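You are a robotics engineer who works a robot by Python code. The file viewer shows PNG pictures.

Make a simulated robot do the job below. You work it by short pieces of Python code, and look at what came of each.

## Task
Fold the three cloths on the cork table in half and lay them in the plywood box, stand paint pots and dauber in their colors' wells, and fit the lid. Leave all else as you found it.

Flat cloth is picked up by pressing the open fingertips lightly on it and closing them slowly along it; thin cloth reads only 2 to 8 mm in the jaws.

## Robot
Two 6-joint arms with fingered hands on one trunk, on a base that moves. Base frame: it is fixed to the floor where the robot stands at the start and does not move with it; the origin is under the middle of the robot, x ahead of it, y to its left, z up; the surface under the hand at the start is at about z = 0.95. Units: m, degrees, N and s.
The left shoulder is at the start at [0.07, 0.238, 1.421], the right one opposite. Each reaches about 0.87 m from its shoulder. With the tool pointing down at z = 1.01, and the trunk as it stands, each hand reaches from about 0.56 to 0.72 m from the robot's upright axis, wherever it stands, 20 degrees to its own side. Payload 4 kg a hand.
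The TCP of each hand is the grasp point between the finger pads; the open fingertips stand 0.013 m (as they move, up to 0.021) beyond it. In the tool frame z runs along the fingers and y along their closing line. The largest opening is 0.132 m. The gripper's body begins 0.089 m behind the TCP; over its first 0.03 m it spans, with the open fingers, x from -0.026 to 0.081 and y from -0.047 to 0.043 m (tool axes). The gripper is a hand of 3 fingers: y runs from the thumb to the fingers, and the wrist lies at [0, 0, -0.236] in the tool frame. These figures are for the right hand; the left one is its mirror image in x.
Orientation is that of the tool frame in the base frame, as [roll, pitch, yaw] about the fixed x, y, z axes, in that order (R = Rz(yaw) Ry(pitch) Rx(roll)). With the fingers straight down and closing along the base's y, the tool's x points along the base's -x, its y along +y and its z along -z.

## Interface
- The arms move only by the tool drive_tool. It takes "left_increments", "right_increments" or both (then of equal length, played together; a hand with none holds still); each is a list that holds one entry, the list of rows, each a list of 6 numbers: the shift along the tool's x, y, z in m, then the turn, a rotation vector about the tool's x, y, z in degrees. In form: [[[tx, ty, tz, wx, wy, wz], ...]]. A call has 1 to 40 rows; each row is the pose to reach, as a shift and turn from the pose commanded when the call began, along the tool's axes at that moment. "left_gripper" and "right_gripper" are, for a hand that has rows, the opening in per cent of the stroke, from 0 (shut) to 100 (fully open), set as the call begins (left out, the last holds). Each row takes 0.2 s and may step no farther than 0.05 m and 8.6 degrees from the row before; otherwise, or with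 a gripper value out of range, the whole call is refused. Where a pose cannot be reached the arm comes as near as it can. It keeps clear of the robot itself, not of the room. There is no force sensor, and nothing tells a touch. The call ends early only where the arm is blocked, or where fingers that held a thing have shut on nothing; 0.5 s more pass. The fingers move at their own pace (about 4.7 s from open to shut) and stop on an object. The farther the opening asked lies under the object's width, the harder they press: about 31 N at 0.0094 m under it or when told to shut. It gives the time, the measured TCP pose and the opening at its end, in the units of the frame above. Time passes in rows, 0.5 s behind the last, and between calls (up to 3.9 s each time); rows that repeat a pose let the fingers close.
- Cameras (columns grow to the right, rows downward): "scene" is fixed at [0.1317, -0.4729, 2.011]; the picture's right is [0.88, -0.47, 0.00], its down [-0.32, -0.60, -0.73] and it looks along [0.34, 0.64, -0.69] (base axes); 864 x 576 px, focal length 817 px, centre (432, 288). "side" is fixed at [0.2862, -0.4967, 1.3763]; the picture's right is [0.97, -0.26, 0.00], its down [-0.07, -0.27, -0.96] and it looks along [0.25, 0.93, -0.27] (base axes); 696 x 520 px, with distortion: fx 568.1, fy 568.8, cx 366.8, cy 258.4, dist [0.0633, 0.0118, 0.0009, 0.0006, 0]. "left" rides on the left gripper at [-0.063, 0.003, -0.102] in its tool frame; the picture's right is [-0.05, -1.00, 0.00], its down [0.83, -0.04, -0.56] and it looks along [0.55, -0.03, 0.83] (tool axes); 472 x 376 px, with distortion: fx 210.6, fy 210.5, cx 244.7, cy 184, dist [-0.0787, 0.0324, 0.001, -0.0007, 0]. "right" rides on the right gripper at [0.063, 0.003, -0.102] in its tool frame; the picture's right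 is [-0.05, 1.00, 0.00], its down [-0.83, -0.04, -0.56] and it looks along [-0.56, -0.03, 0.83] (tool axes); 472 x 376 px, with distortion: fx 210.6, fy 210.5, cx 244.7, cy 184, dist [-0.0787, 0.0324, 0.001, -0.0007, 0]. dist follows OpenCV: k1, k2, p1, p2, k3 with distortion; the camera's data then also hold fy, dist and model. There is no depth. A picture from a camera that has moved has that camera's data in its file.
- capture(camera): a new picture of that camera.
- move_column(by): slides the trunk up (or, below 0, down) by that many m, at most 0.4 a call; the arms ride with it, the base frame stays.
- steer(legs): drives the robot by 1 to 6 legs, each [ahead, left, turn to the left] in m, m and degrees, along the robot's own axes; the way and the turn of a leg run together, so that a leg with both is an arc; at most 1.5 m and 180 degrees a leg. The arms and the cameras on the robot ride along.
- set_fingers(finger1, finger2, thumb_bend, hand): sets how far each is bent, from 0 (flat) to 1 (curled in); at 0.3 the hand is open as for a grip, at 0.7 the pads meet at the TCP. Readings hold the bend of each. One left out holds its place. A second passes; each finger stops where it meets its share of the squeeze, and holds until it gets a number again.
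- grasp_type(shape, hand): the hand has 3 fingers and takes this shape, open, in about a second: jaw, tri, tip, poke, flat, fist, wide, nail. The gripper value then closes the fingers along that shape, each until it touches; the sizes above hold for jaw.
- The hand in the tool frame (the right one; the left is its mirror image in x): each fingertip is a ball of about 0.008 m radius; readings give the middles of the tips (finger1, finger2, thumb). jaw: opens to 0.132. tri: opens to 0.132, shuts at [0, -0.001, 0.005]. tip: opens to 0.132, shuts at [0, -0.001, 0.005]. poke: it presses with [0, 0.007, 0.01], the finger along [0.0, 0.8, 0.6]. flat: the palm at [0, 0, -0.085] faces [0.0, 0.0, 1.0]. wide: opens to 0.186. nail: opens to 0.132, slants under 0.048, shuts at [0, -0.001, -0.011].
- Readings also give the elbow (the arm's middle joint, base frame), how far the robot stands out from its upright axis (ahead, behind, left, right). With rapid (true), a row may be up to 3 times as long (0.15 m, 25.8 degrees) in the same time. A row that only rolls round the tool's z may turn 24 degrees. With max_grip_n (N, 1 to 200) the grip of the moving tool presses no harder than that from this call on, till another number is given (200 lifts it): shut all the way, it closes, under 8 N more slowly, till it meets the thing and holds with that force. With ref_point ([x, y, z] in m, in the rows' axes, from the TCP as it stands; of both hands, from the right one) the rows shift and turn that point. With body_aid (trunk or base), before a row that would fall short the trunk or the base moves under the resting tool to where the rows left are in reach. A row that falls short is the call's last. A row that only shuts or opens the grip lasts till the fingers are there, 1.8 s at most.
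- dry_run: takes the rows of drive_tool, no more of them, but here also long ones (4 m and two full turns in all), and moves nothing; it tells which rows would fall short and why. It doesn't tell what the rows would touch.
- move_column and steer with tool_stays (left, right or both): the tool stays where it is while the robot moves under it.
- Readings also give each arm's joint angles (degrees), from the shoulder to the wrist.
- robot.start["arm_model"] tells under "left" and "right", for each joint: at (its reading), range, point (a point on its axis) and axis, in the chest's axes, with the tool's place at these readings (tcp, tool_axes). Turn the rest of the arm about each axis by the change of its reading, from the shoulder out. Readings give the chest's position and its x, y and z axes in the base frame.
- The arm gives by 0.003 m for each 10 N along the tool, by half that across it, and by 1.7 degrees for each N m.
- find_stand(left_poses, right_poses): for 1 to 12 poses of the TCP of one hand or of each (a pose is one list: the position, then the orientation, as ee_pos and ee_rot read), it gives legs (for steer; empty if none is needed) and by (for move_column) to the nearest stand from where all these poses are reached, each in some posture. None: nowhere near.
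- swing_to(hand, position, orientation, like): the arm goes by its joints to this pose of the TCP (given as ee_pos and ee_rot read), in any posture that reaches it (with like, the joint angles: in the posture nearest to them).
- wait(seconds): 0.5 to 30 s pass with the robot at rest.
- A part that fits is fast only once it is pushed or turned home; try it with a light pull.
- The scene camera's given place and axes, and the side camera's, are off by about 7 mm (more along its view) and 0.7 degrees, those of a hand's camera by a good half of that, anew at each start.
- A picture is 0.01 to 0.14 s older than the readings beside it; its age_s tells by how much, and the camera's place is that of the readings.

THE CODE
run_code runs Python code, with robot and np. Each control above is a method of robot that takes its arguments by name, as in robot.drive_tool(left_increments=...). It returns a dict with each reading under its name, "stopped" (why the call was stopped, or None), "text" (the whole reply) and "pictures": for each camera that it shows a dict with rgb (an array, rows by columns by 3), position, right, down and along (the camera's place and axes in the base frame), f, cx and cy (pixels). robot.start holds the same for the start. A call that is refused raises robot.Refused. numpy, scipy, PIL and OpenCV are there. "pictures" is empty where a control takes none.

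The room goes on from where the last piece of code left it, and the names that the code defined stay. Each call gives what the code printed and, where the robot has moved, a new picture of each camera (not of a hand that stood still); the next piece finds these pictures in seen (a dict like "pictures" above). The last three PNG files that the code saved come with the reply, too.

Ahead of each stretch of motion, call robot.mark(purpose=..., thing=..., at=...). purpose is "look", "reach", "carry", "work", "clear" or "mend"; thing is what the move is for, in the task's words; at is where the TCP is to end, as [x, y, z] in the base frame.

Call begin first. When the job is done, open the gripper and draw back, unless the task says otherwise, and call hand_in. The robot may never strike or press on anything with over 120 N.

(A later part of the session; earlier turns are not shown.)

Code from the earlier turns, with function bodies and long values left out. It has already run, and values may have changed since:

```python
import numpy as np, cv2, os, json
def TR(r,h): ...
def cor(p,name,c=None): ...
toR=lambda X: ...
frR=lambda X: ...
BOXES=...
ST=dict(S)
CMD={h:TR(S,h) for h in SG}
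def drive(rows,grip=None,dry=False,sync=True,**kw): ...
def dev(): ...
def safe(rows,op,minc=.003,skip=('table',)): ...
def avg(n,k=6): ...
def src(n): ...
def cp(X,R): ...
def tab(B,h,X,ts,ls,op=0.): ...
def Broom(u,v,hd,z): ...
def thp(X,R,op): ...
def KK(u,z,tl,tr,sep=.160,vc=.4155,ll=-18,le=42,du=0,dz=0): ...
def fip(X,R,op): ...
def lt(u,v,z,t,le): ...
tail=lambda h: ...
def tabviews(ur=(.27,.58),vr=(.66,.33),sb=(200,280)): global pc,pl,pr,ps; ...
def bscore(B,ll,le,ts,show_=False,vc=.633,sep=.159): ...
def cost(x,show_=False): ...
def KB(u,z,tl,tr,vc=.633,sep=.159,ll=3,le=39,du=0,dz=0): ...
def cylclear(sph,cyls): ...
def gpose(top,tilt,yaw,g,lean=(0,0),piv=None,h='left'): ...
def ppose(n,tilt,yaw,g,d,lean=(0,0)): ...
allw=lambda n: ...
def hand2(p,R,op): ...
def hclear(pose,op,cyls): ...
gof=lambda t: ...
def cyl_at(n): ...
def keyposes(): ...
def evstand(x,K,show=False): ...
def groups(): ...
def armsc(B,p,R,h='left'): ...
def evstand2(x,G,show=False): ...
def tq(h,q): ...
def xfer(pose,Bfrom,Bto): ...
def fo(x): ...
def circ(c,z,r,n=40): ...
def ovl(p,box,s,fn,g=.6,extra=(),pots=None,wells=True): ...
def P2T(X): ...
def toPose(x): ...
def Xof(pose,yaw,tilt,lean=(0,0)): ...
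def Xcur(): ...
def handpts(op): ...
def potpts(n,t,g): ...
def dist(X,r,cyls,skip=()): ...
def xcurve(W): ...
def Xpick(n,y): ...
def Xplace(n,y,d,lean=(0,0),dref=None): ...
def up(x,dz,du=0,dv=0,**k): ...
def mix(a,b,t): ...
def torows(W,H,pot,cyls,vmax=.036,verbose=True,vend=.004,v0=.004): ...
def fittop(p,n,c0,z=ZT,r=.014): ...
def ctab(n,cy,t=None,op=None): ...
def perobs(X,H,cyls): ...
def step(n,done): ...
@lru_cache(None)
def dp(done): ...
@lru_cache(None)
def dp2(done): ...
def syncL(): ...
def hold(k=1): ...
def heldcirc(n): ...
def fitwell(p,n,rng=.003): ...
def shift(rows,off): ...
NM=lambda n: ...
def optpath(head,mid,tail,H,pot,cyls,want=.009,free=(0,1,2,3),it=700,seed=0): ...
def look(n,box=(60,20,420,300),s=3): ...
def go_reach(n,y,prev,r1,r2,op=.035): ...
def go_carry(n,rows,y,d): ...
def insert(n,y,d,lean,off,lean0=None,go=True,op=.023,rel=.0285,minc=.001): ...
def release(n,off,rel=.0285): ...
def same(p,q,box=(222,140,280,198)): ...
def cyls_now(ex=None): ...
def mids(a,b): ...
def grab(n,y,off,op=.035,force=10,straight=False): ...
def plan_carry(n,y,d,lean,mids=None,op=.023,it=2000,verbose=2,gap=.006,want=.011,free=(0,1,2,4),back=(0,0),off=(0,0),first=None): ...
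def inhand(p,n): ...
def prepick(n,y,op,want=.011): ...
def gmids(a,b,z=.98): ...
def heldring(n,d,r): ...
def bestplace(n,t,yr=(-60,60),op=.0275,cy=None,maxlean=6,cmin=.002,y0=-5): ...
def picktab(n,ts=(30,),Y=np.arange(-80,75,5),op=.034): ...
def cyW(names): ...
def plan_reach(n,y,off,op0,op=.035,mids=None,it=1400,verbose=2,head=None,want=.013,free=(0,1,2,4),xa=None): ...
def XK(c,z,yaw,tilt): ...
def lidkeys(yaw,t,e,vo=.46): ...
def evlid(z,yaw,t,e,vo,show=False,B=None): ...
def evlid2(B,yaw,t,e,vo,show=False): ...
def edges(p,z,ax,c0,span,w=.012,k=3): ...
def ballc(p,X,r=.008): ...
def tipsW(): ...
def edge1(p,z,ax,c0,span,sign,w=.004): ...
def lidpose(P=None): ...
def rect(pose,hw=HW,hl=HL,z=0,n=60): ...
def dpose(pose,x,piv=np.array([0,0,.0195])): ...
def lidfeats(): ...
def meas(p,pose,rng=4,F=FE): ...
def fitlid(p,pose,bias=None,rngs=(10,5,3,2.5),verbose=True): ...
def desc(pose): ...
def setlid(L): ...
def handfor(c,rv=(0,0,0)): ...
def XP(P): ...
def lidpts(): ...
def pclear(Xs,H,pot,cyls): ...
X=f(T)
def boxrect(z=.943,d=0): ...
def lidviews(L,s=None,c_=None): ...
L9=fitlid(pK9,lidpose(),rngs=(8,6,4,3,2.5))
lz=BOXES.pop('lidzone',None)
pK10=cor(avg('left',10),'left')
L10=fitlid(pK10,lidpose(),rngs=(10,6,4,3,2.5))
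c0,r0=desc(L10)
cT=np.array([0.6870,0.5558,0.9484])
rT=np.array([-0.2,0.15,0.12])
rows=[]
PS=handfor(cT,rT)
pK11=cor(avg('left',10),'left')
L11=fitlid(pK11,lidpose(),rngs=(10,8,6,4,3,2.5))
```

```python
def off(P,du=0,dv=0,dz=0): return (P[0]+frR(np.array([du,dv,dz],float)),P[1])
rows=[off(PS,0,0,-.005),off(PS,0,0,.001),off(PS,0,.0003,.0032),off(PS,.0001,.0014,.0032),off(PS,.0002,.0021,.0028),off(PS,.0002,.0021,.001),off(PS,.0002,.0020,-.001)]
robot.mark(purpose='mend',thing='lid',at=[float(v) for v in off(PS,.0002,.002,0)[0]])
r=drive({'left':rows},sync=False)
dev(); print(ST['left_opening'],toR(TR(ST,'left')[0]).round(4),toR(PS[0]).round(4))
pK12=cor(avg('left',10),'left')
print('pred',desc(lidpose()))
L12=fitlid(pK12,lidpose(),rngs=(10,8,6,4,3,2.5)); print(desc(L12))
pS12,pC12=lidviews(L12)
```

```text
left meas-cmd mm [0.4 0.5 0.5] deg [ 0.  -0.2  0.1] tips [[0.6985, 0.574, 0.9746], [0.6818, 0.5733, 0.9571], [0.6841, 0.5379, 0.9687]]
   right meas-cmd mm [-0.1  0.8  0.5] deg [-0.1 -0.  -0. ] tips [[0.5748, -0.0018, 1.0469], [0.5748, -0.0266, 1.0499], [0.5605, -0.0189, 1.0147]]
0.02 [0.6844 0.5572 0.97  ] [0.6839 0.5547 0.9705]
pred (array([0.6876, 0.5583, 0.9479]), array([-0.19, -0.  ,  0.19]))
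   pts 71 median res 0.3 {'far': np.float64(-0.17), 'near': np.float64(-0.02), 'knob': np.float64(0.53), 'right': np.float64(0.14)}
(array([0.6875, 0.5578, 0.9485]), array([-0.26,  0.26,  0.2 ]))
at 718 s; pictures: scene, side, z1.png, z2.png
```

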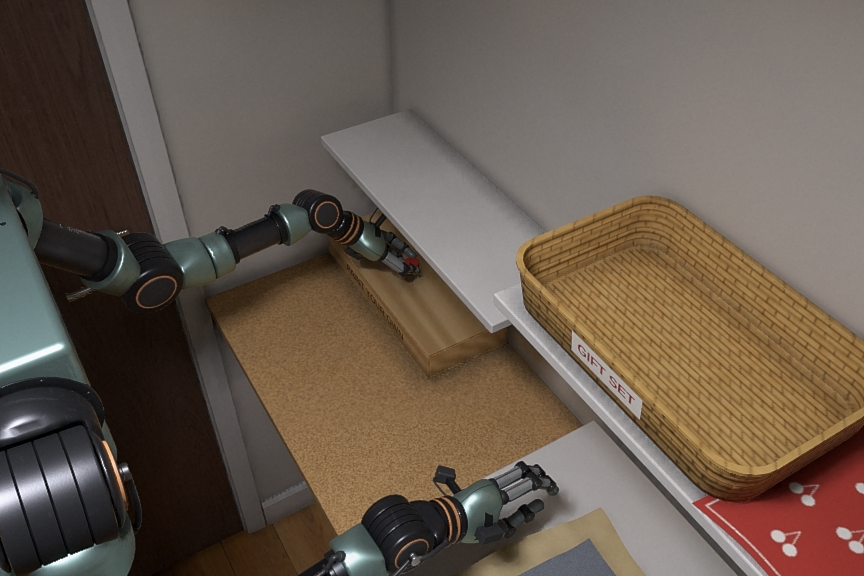

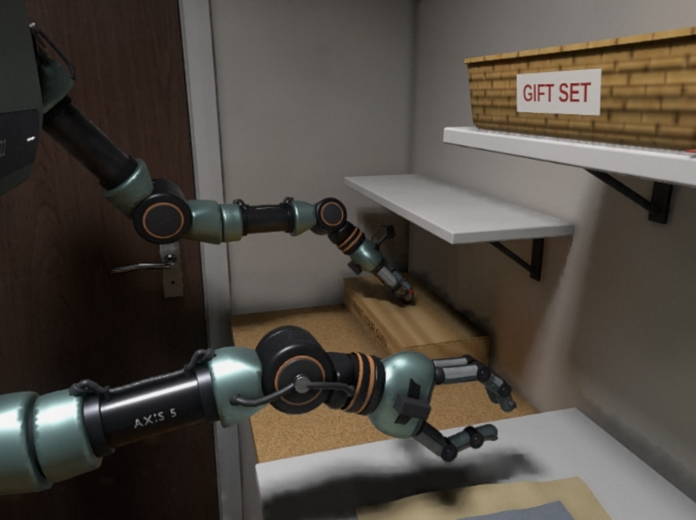

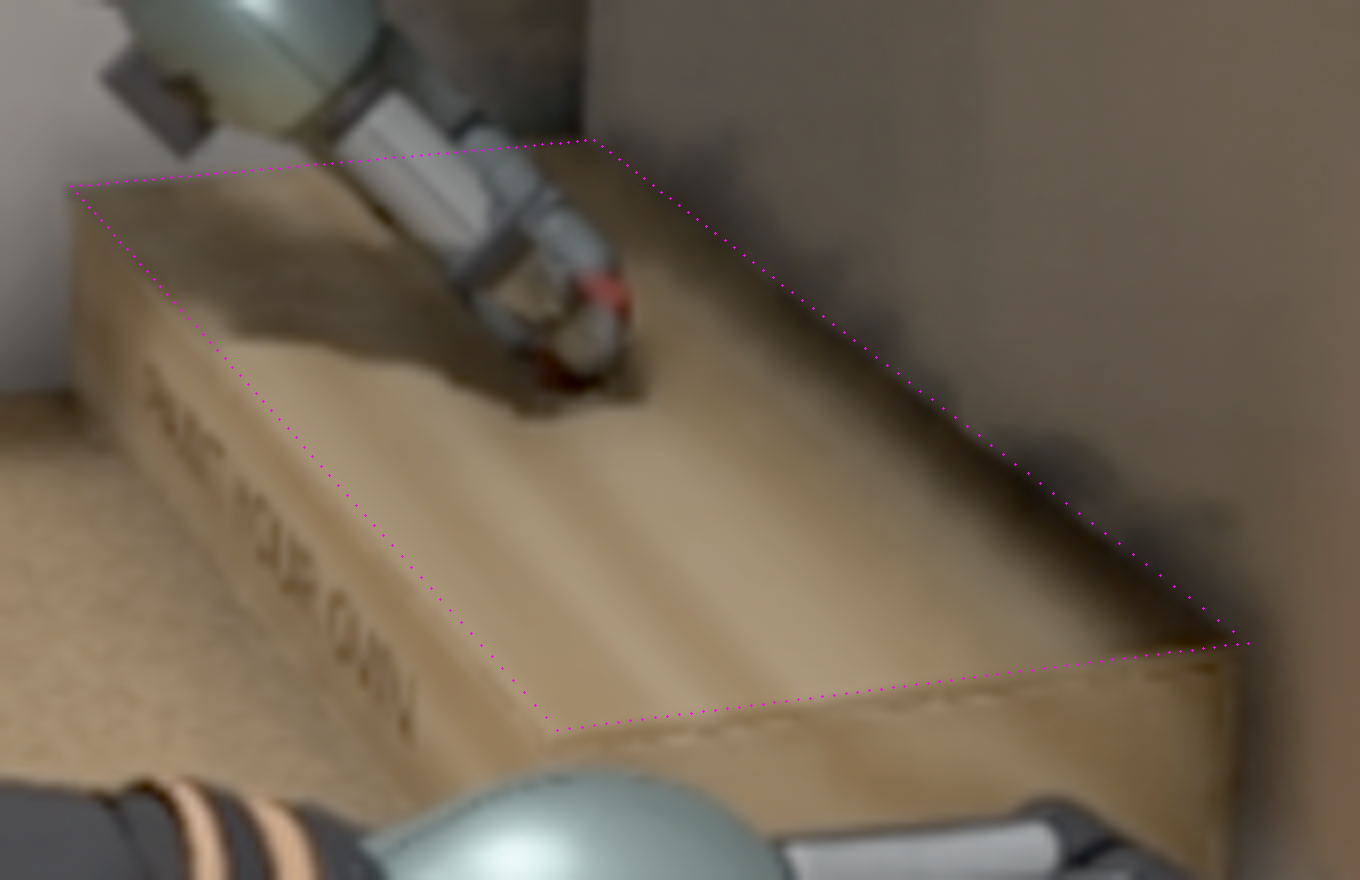

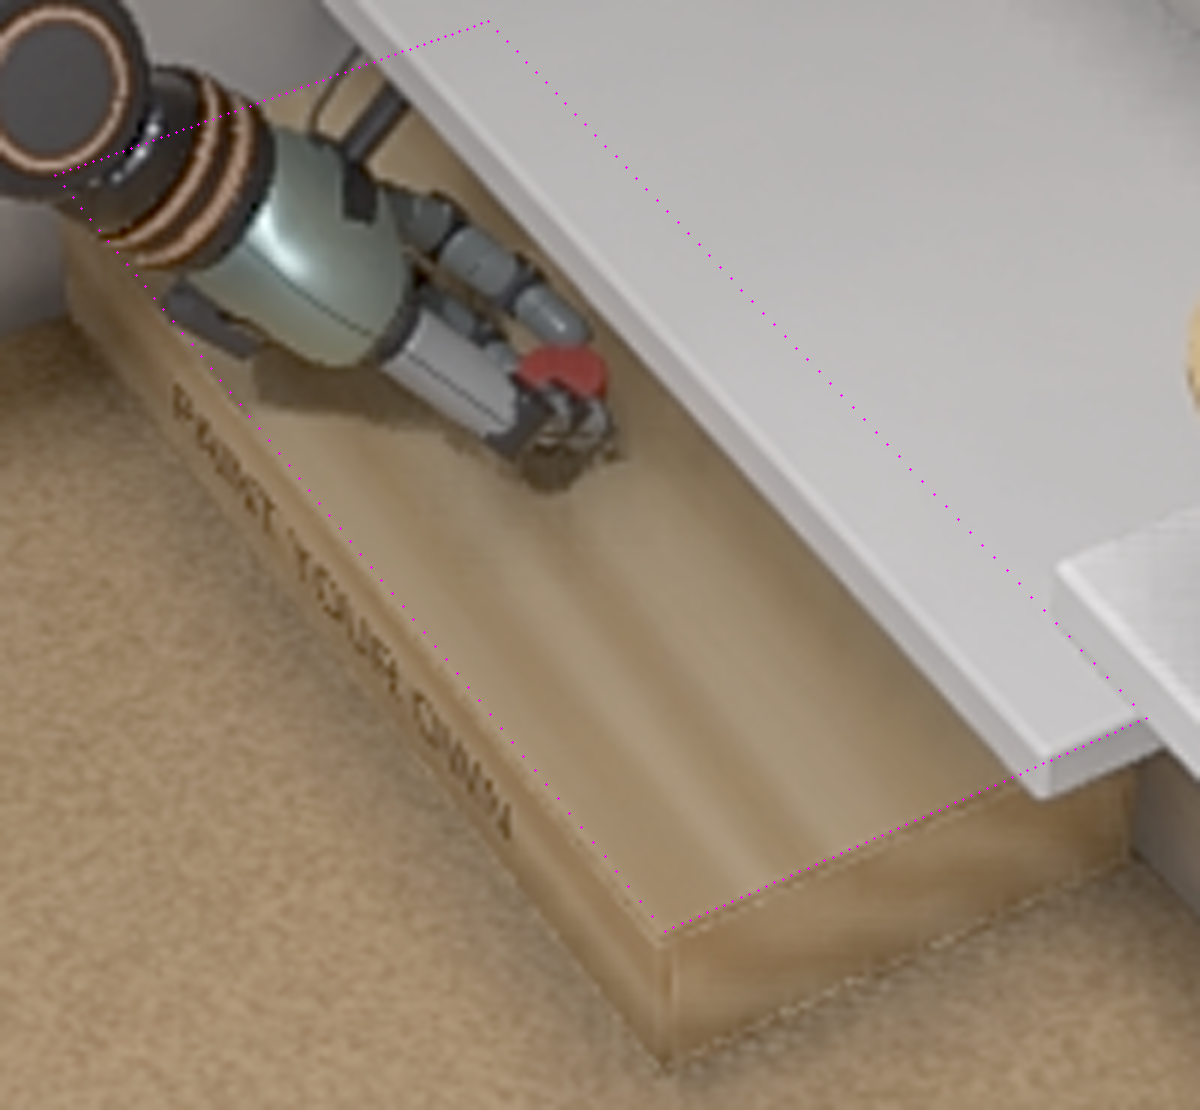

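```python
PB=off(PS,.0002,.0020,-.001)
rows=[off(PB,-.0001,-.0001,-.0035),off(PB,-.0002,-.0002,-.007),off(PB,-.0003,-.0002,-.0105)]
robot.mark(purpose='work',thing='lid',at=[float(v) for v in TR(ST,'left')[0]])
r=drive({'left':rows},sync=False)
dev(); print(ST['left_opening'],toR(TR(ST,'left')[0]).round(4))
pK13=cor(avg('left',10),'left')
print('pred',desc(lidpose()))
L13=fitlid(pK13,lidpose(),rngs=(10,8,6,4,3,2.5)); print(desc(L13))
pS13,pC13=lidviews(L13)
```

```text
left meas-cmd mm [ 0.9  0.7 10.2] deg [ 0.2 -0.9  0.2] tips [[0.6986, 0.574, 0.974], [0.6808, 0.572, 0.9572], [0.6843, 0.5379, 0.9678]]
   right meas-cmd mm [-1.3  0.3  1. ] deg [ 0.  -0.1  0. ] tips [[0.5736, -0.0024, 1.0474], [0.5736, -0.0272, 1.0504], [0.5593, -0.0194, 1.0152]]
0.02 [0.6846 0.5572 0.9692]
pred (array([0.6881, 0.5584, 0.9472]), array([-0.05, -0.72,  0.3 ]))
   pts 70 median res 0.26 {'far': np.float64(-0.27), 'near': np.float64(0.04), 'knob': np.float64(0.61), 'right': np.float64(0.05)}
(array([0.6876, 0.5579, 0.9484]), array([-0.25,  0.2 ,  0.16]))
at 719 s; pictures: scene, side, z1.png, z2.png
```

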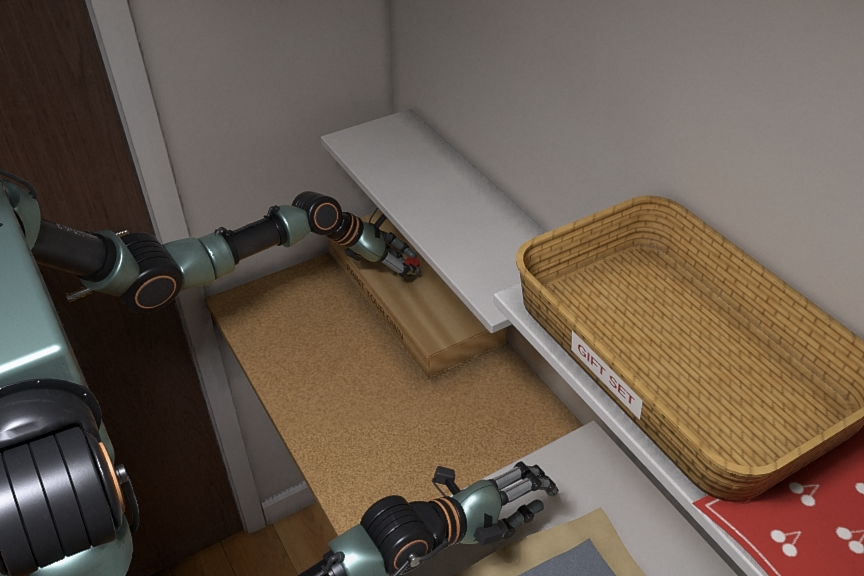

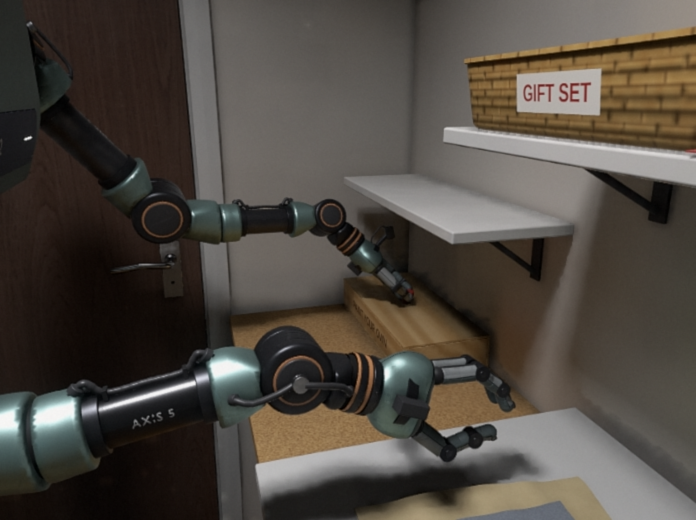

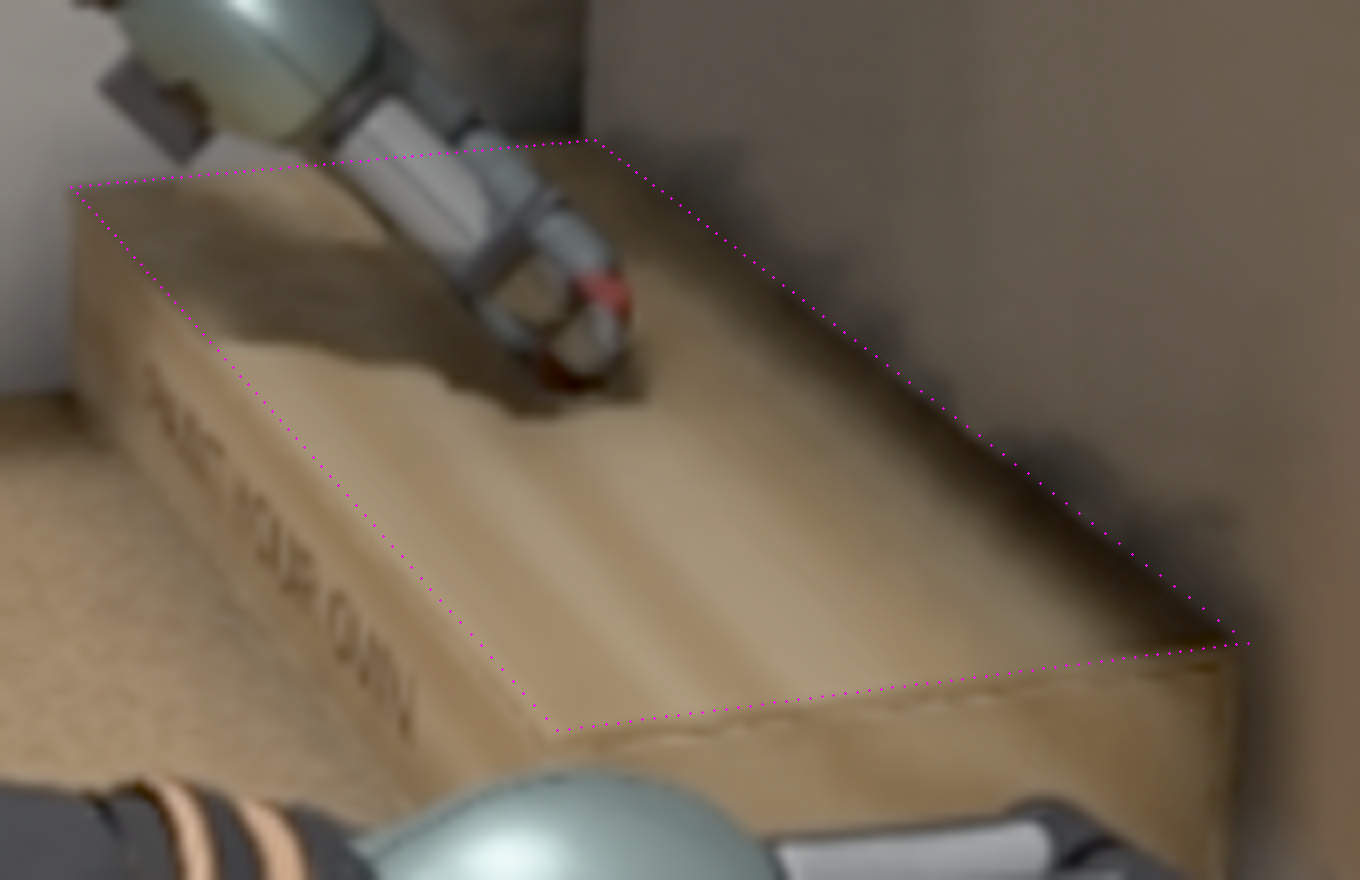

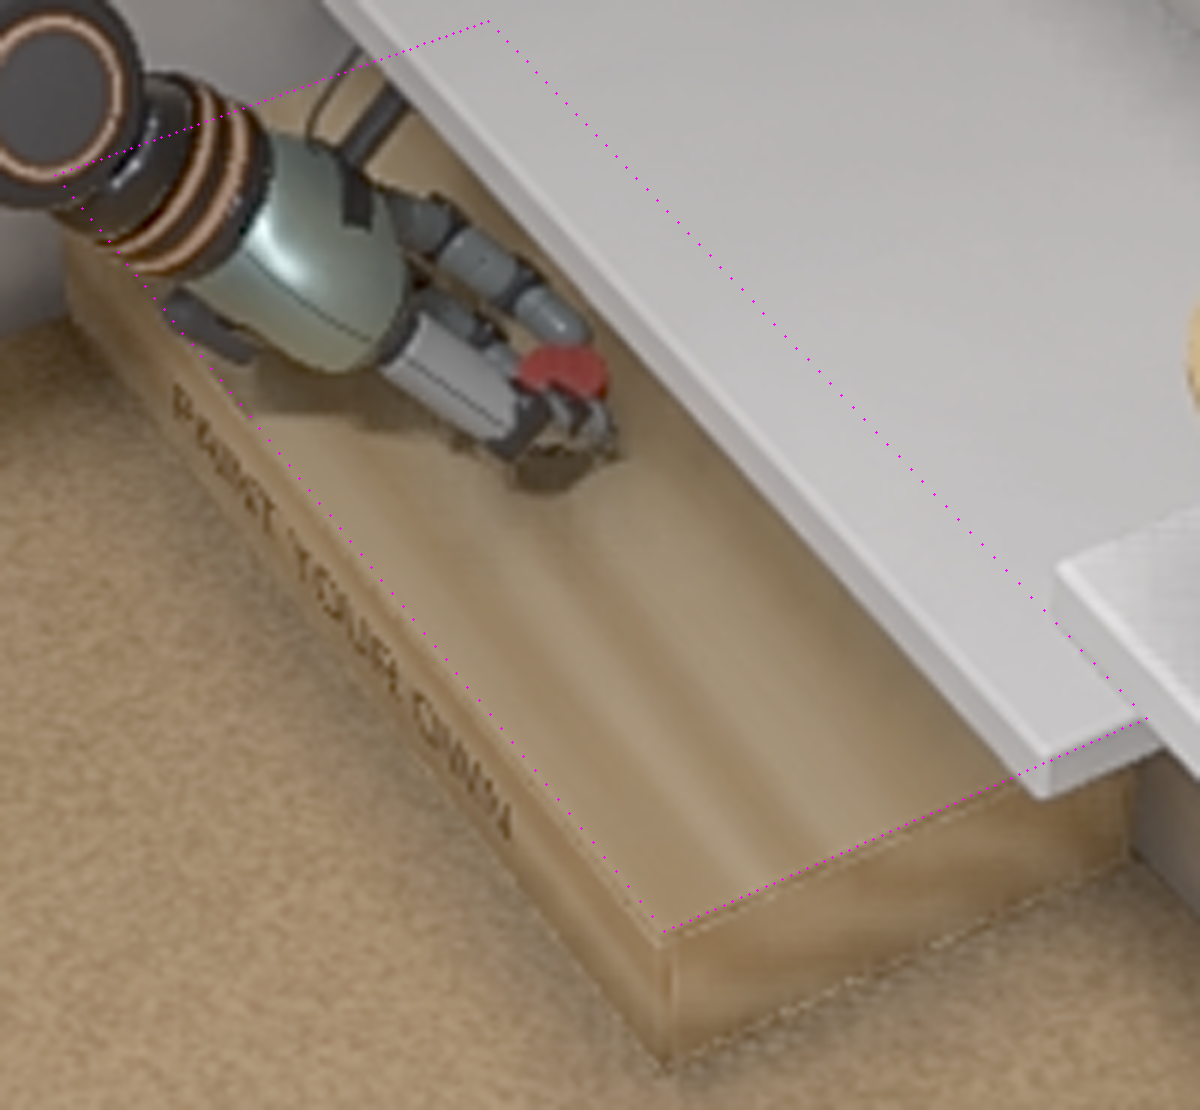

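```python
rows=[off(PB,-.0002,-.0002,-.005),off(PB,-.0001,-.0001,-.001),off(PB,-.0001,-.0001,.0017)]
robot.mark(purpose='work',thing='lid',at=[float(v) for v in rows[-1][0]])
r=drive({'left':rows},sync=False)
dev(); print(ST['left_opening'],toR(TR(ST,'left')[0]).round(4))
pK14=cor(avg('left',10),'left')
print('pred',desc(lidpose()))
L14=fitlid(pK14,lidpose(),rngs=(10,8,6,4,3,2.5)); print(desc(L14))
pS14,pC14=lidviews(L14)
from PIL import Image
def crop(p,b,s): 
    a=np.clip(p['rgb'],0,255)[b[1]:b[3],b[0]:b[2]].astype(np.float32)
    return cv2.resize(a,None,fx=s,fy=s,interpolation=cv2.INTER_CUBIC)
b=(338,265,420,360)
A=np.hstack([crop(p,b,6) for p in (pS12,pS13,pS14)])
Image.fromarray((255*(np.clip(A,0,255)/255)**.6).astype(np.uint8)).save('z3.png')
```

```text
left meas-cmd mm [0.7 0.5 1.3] deg [ 0.  -0.2  0.2] tips [[0.6987, 0.574, 0.9771], [0.6821, 0.573, 0.9594], [0.6843, 0.5378, 0.9712]]
   right meas-cmd mm [0.1 0.9 0.4] deg [-0.1 -0.  -0. ] tips [[0.575, -0.0017, 1.0468], [0.575, -0.0265, 1.0498], [0.5607, -0.0188, 1.0146]]
0.0198 [0.6846 0.5571 0.9725]
pred (array([0.6878, 0.5582, 0.9504]), array([-0.19, -0.  ,  0.29]))
   pts 71 median res 0.25 {'far': np.float64(-0.26), 'near': np.float64(-0.01), 'knob': np.float64(0.67), 'right': np.float64(0.13)}
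(array([0.6879, 0.5578, 0.9509]), array([ 0.11, -0.42,  0.18]))
at 720 s; pictures: scene, left, side, z1.png, z2.png, z3.png
```

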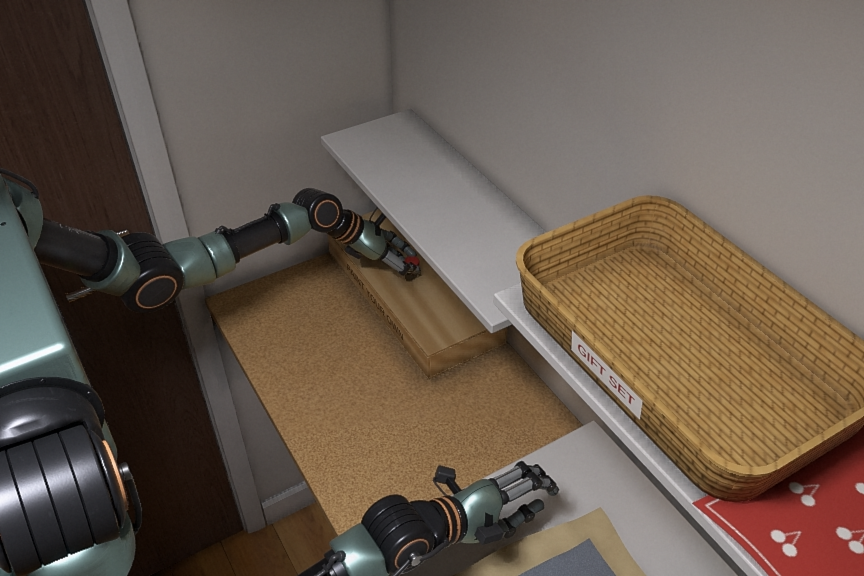

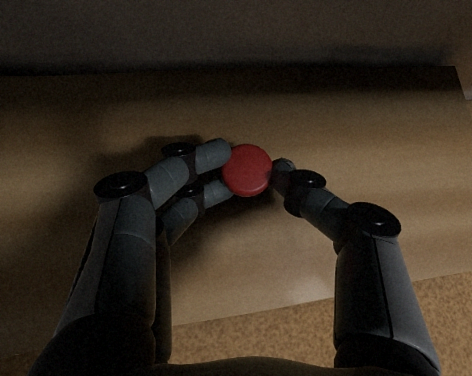

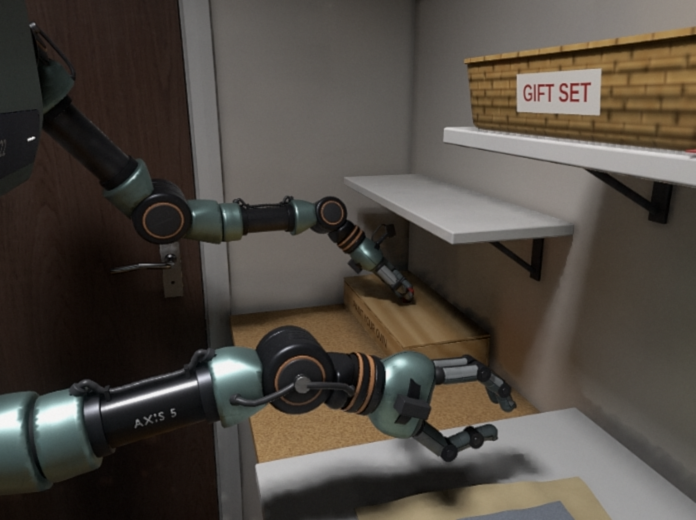

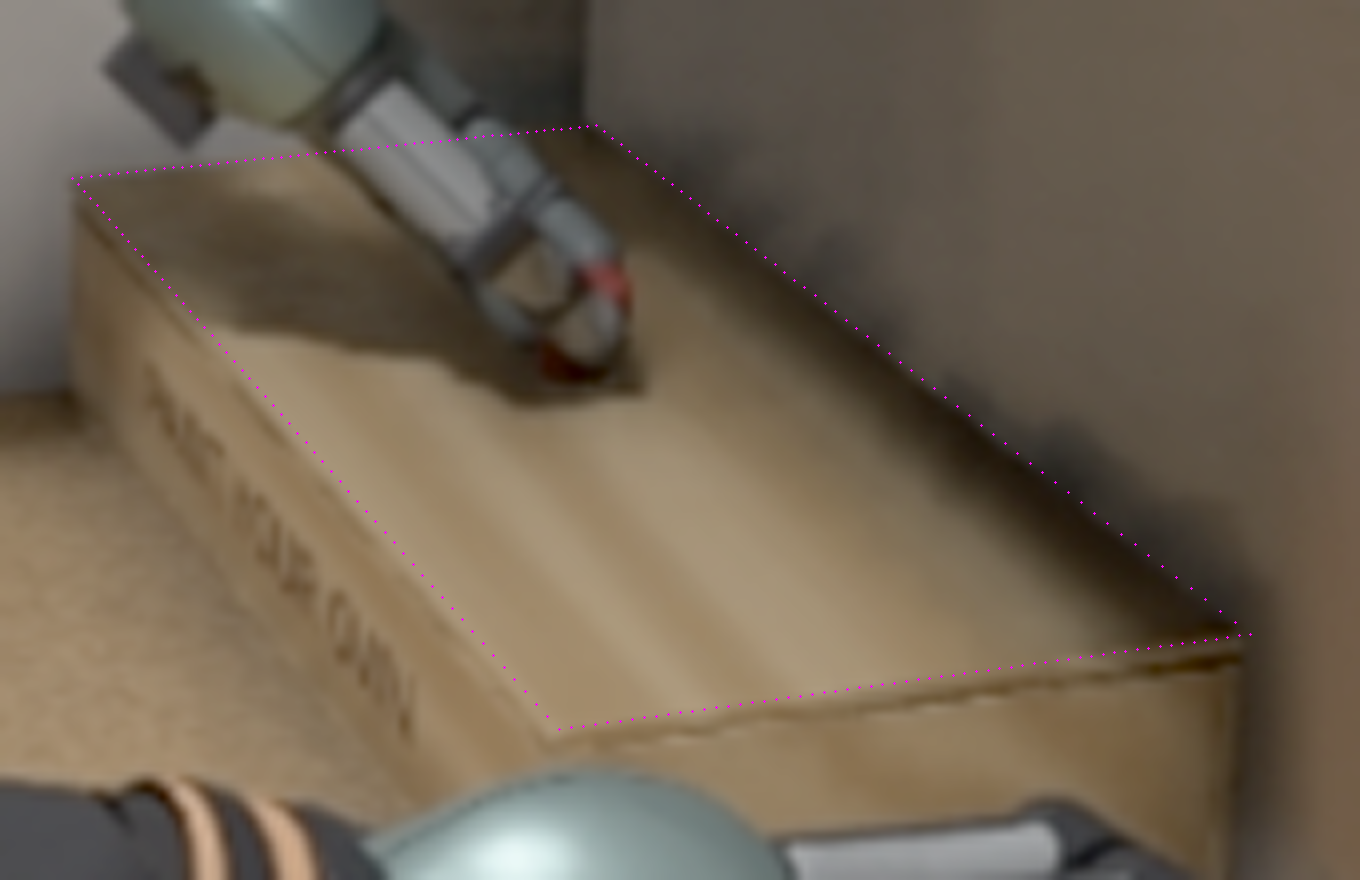

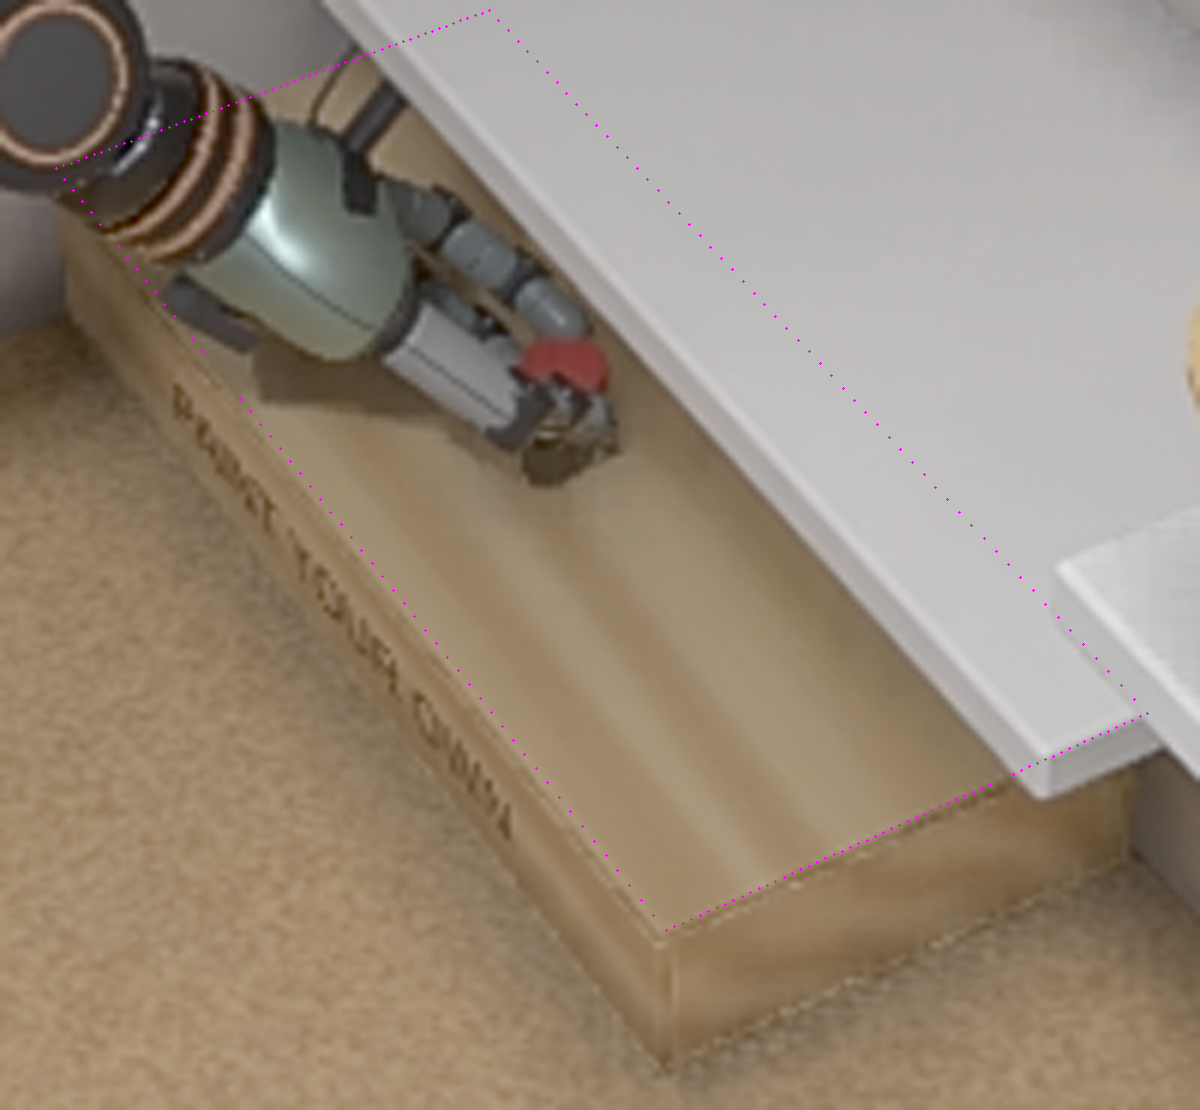

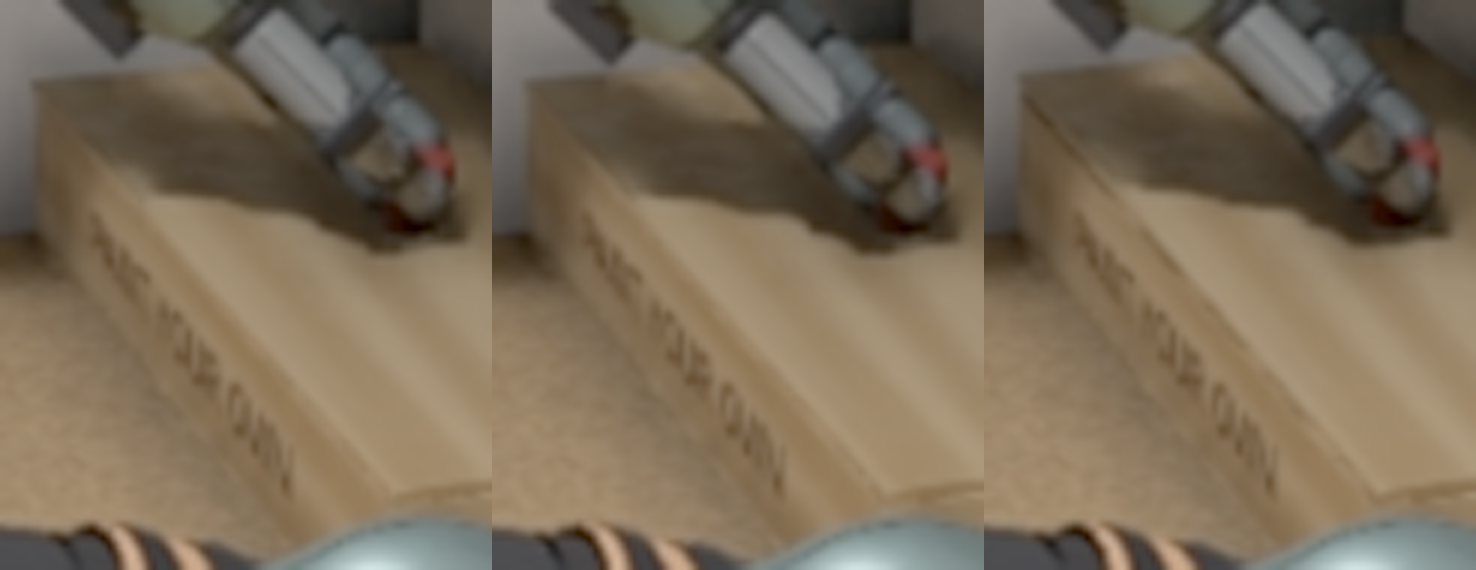

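```python
rows=[off(PB,-.0002,-.0002,-.0005),off(PB,-.0003,-.0002,-.003),off(PB,-.0003,-.0002,-.0045),off(PB,-.0003,-.0002,-.0015)]
robot.mark(purpose='work',thing='lid',at=[float(v) for v in off(PB,0,0,.0005)[0]])
r=drive({'left':rows},sync=False)
dev(); print(ST['left_opening'],toR(TR(ST,'left')[0]).round(4))
pK15=cor(avg('left',10),'left')
print('pred',desc(lidpose()))
L15=fitlid(pK15,lidpose(),rngs=(10,8,6,4,3,2.5)); print(desc(L15))
pS15,pC15=lidviews(L15)
print({k:v for k,v in BOXES.items()})
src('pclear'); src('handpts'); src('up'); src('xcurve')
```

```text
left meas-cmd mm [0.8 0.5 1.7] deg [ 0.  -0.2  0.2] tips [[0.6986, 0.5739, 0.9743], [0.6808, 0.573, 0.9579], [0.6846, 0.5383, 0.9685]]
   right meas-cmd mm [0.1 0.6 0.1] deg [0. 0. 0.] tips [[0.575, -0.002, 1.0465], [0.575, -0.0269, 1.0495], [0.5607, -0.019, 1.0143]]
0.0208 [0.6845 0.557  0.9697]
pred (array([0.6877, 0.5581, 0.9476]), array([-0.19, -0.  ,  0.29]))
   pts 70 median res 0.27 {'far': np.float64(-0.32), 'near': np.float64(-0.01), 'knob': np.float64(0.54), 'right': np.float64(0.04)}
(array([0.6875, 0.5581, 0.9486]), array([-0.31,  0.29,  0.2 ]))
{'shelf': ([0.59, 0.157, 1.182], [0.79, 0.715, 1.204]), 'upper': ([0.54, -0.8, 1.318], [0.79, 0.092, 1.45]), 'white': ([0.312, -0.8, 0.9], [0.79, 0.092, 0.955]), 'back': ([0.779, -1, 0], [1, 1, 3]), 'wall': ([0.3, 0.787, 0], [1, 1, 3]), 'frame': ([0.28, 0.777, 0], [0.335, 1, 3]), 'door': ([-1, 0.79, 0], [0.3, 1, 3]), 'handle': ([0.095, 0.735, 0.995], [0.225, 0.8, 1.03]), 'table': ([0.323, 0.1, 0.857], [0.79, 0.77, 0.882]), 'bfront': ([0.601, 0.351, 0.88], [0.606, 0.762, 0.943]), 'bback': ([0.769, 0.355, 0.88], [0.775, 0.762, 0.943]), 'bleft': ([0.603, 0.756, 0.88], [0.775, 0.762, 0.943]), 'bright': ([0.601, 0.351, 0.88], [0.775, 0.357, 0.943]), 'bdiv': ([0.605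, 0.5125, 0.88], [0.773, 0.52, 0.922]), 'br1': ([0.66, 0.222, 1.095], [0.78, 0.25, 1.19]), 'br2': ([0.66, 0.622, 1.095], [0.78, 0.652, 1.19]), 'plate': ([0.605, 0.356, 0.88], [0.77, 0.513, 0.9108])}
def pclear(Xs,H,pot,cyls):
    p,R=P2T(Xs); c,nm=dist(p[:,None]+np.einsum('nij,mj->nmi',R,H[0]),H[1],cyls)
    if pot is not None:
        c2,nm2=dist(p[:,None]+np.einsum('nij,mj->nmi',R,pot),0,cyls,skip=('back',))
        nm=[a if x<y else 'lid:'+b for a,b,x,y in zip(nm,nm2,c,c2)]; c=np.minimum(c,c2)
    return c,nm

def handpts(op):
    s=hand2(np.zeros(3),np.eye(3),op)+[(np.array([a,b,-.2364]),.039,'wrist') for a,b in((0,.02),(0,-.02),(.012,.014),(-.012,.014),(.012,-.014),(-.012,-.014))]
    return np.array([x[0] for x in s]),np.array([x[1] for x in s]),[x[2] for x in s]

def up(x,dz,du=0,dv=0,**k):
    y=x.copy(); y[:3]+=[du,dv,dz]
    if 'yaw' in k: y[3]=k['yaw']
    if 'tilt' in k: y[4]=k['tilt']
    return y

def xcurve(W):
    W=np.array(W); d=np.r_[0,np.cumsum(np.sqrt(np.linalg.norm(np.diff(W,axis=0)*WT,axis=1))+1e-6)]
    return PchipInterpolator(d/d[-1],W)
at 721 s; pictures: scene, side, z1.png, z2.png
```

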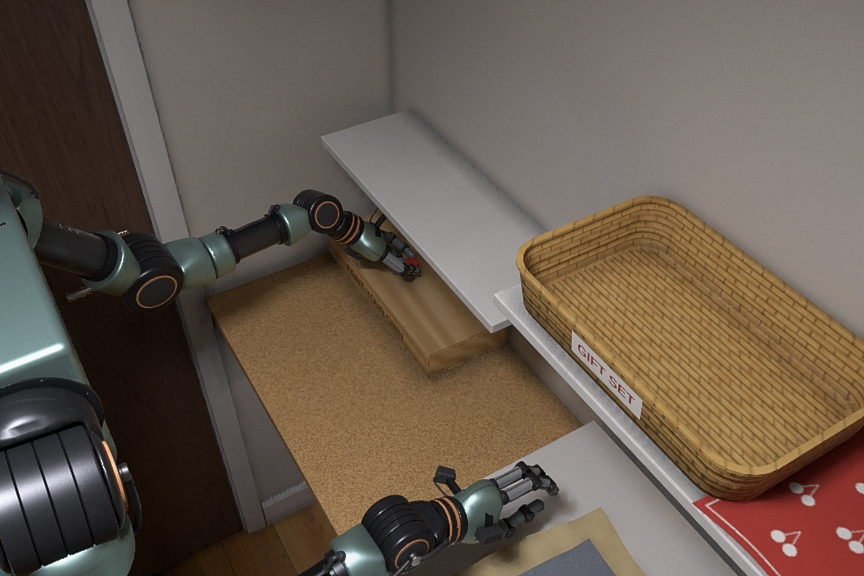

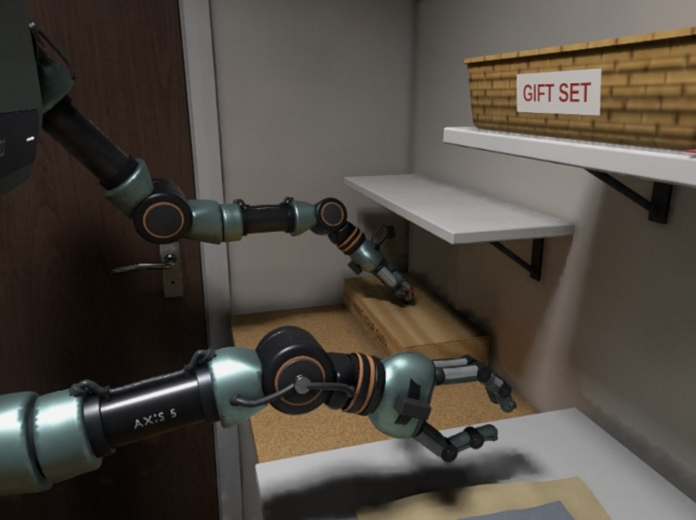

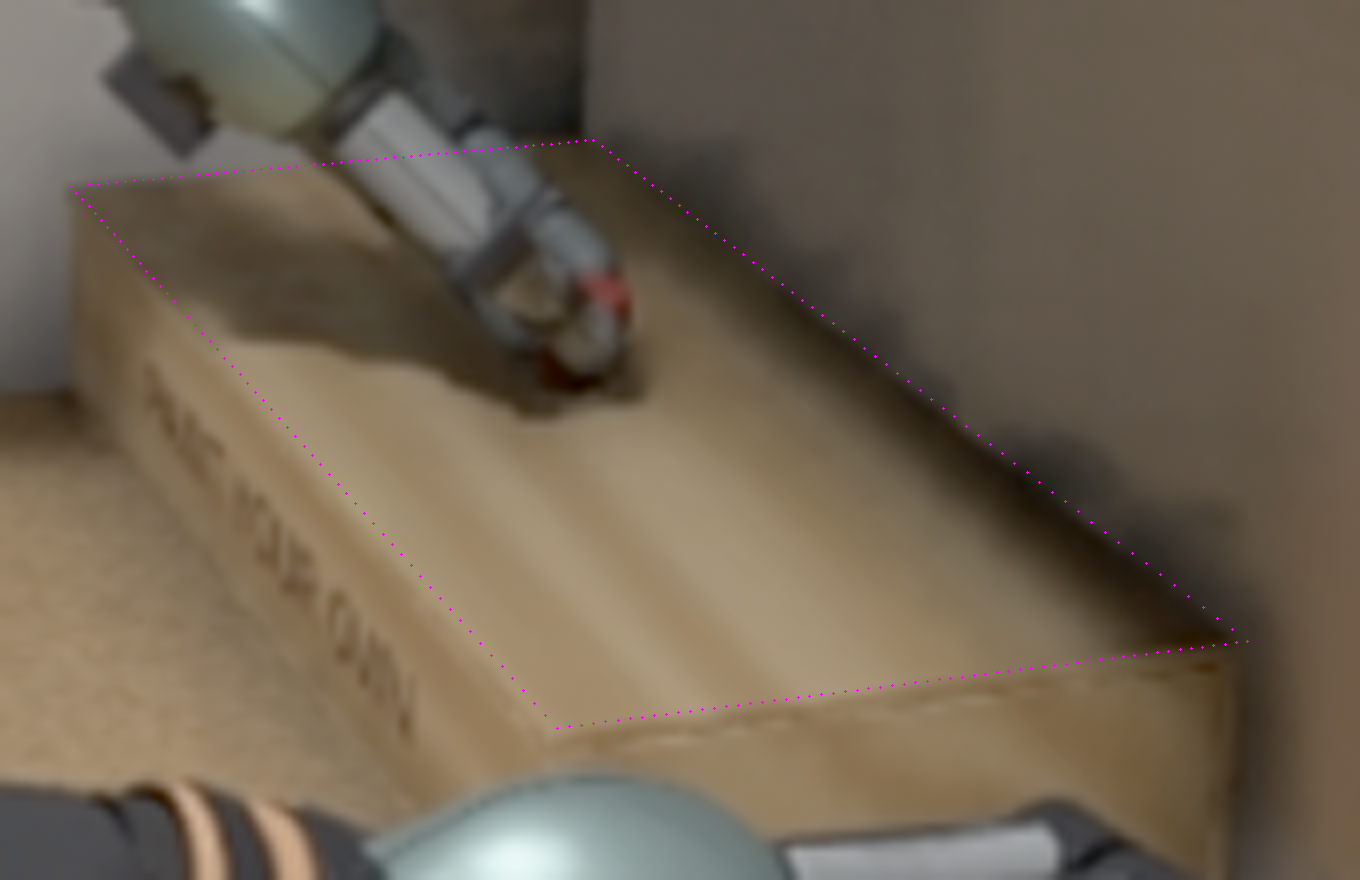

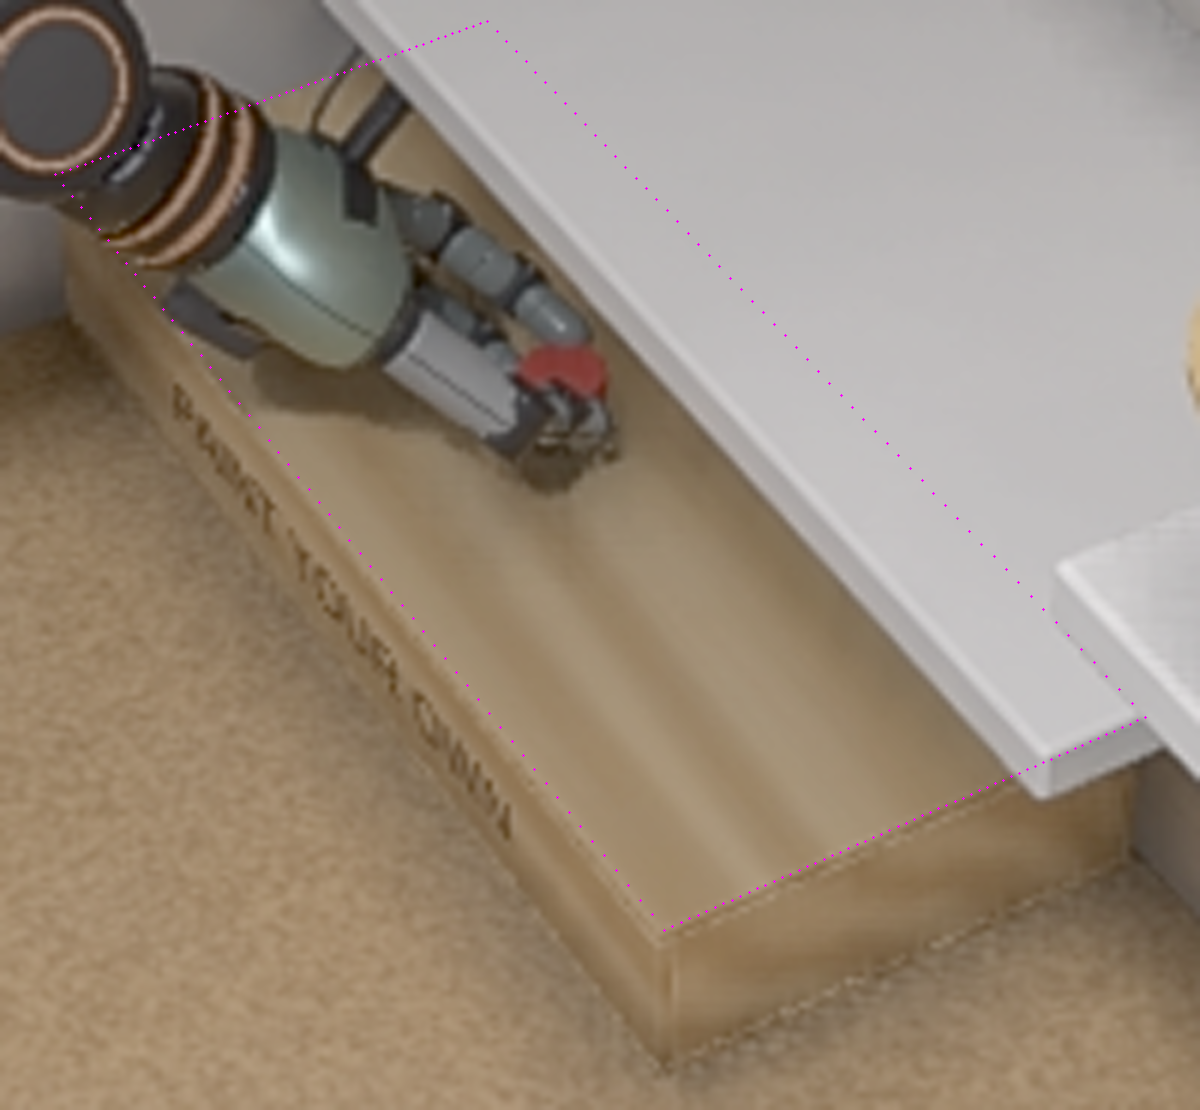

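```python
x0=XP(CMD['left']); print(x0)
xa=up(x0,.0035,-.0015)
W=[xa,up(x0,.020,-.016,.002),up(x0,.045,-.060,.002),up(x0,.075,-.140,-.012)]
OP=.06
rw,c=torows(W,handpts(OP),None,{},verbose=2,vend=.006)
rows={'left':[toPose(up(x0,.0004)),toPose(up(x0,.0012)),toPose(xa)]+rw['left']}
print(safe(rows,OP,.005))
r=drive(rows,dry=True)
```

```text
[ 0.6838  0.5565  0.968  -9.3207 44.4821  0.6405  3.9027]
8 rows; min 0.0224 shelf lagged 0.023 shelf
    [0.6775 0.5576 0.9783] [-9.3 44.5  0.6  3.9] 0.0302 shelf
    [0.6649 0.5585 0.9903] [-9.3 44.5  0.6  3.9] 0.0386 shelf
    [0.642  0.5585 1.0041] [-9.3 44.5  0.6  3.9] 0.0364 shelf
    [0.6122 0.558  1.0182] [-9.3 44.5  0.6  3.9] 0.0245 shelf
    [0.5863 0.5541 1.0286] [-9.3 44.5  0.6  3.9] 0.0252 shelf
    [0.5663 0.5498 1.0357] [-9.3 44.5  0.6  3.9] 0.0367 shelf
    [0.5521 0.5465 1.0404] [-9.3 44.5  0.6  3.9] 0.0478 shelf
    [0.5438 0.5445 1.043 ] [-9.3 44.5  0.6  3.9] 0.055 shelf
  rows 11 {'left': [(0.0245, 'shelf', 'cam', 6), (26.4, 2, array([ 30.,  12.,  58.,  30., -48.,  67.]))]} between (0.336, 'sh', 'sh', 0)
True
  DRY every row is in reach
left fingertips at the last pose, as now bent (base frame): [[0.534, 0.586, 1.047], [0.517, 0.584, 1.03], [0.521, 0.549, 1.041]]
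at 721 s; pictures: scene, side
```

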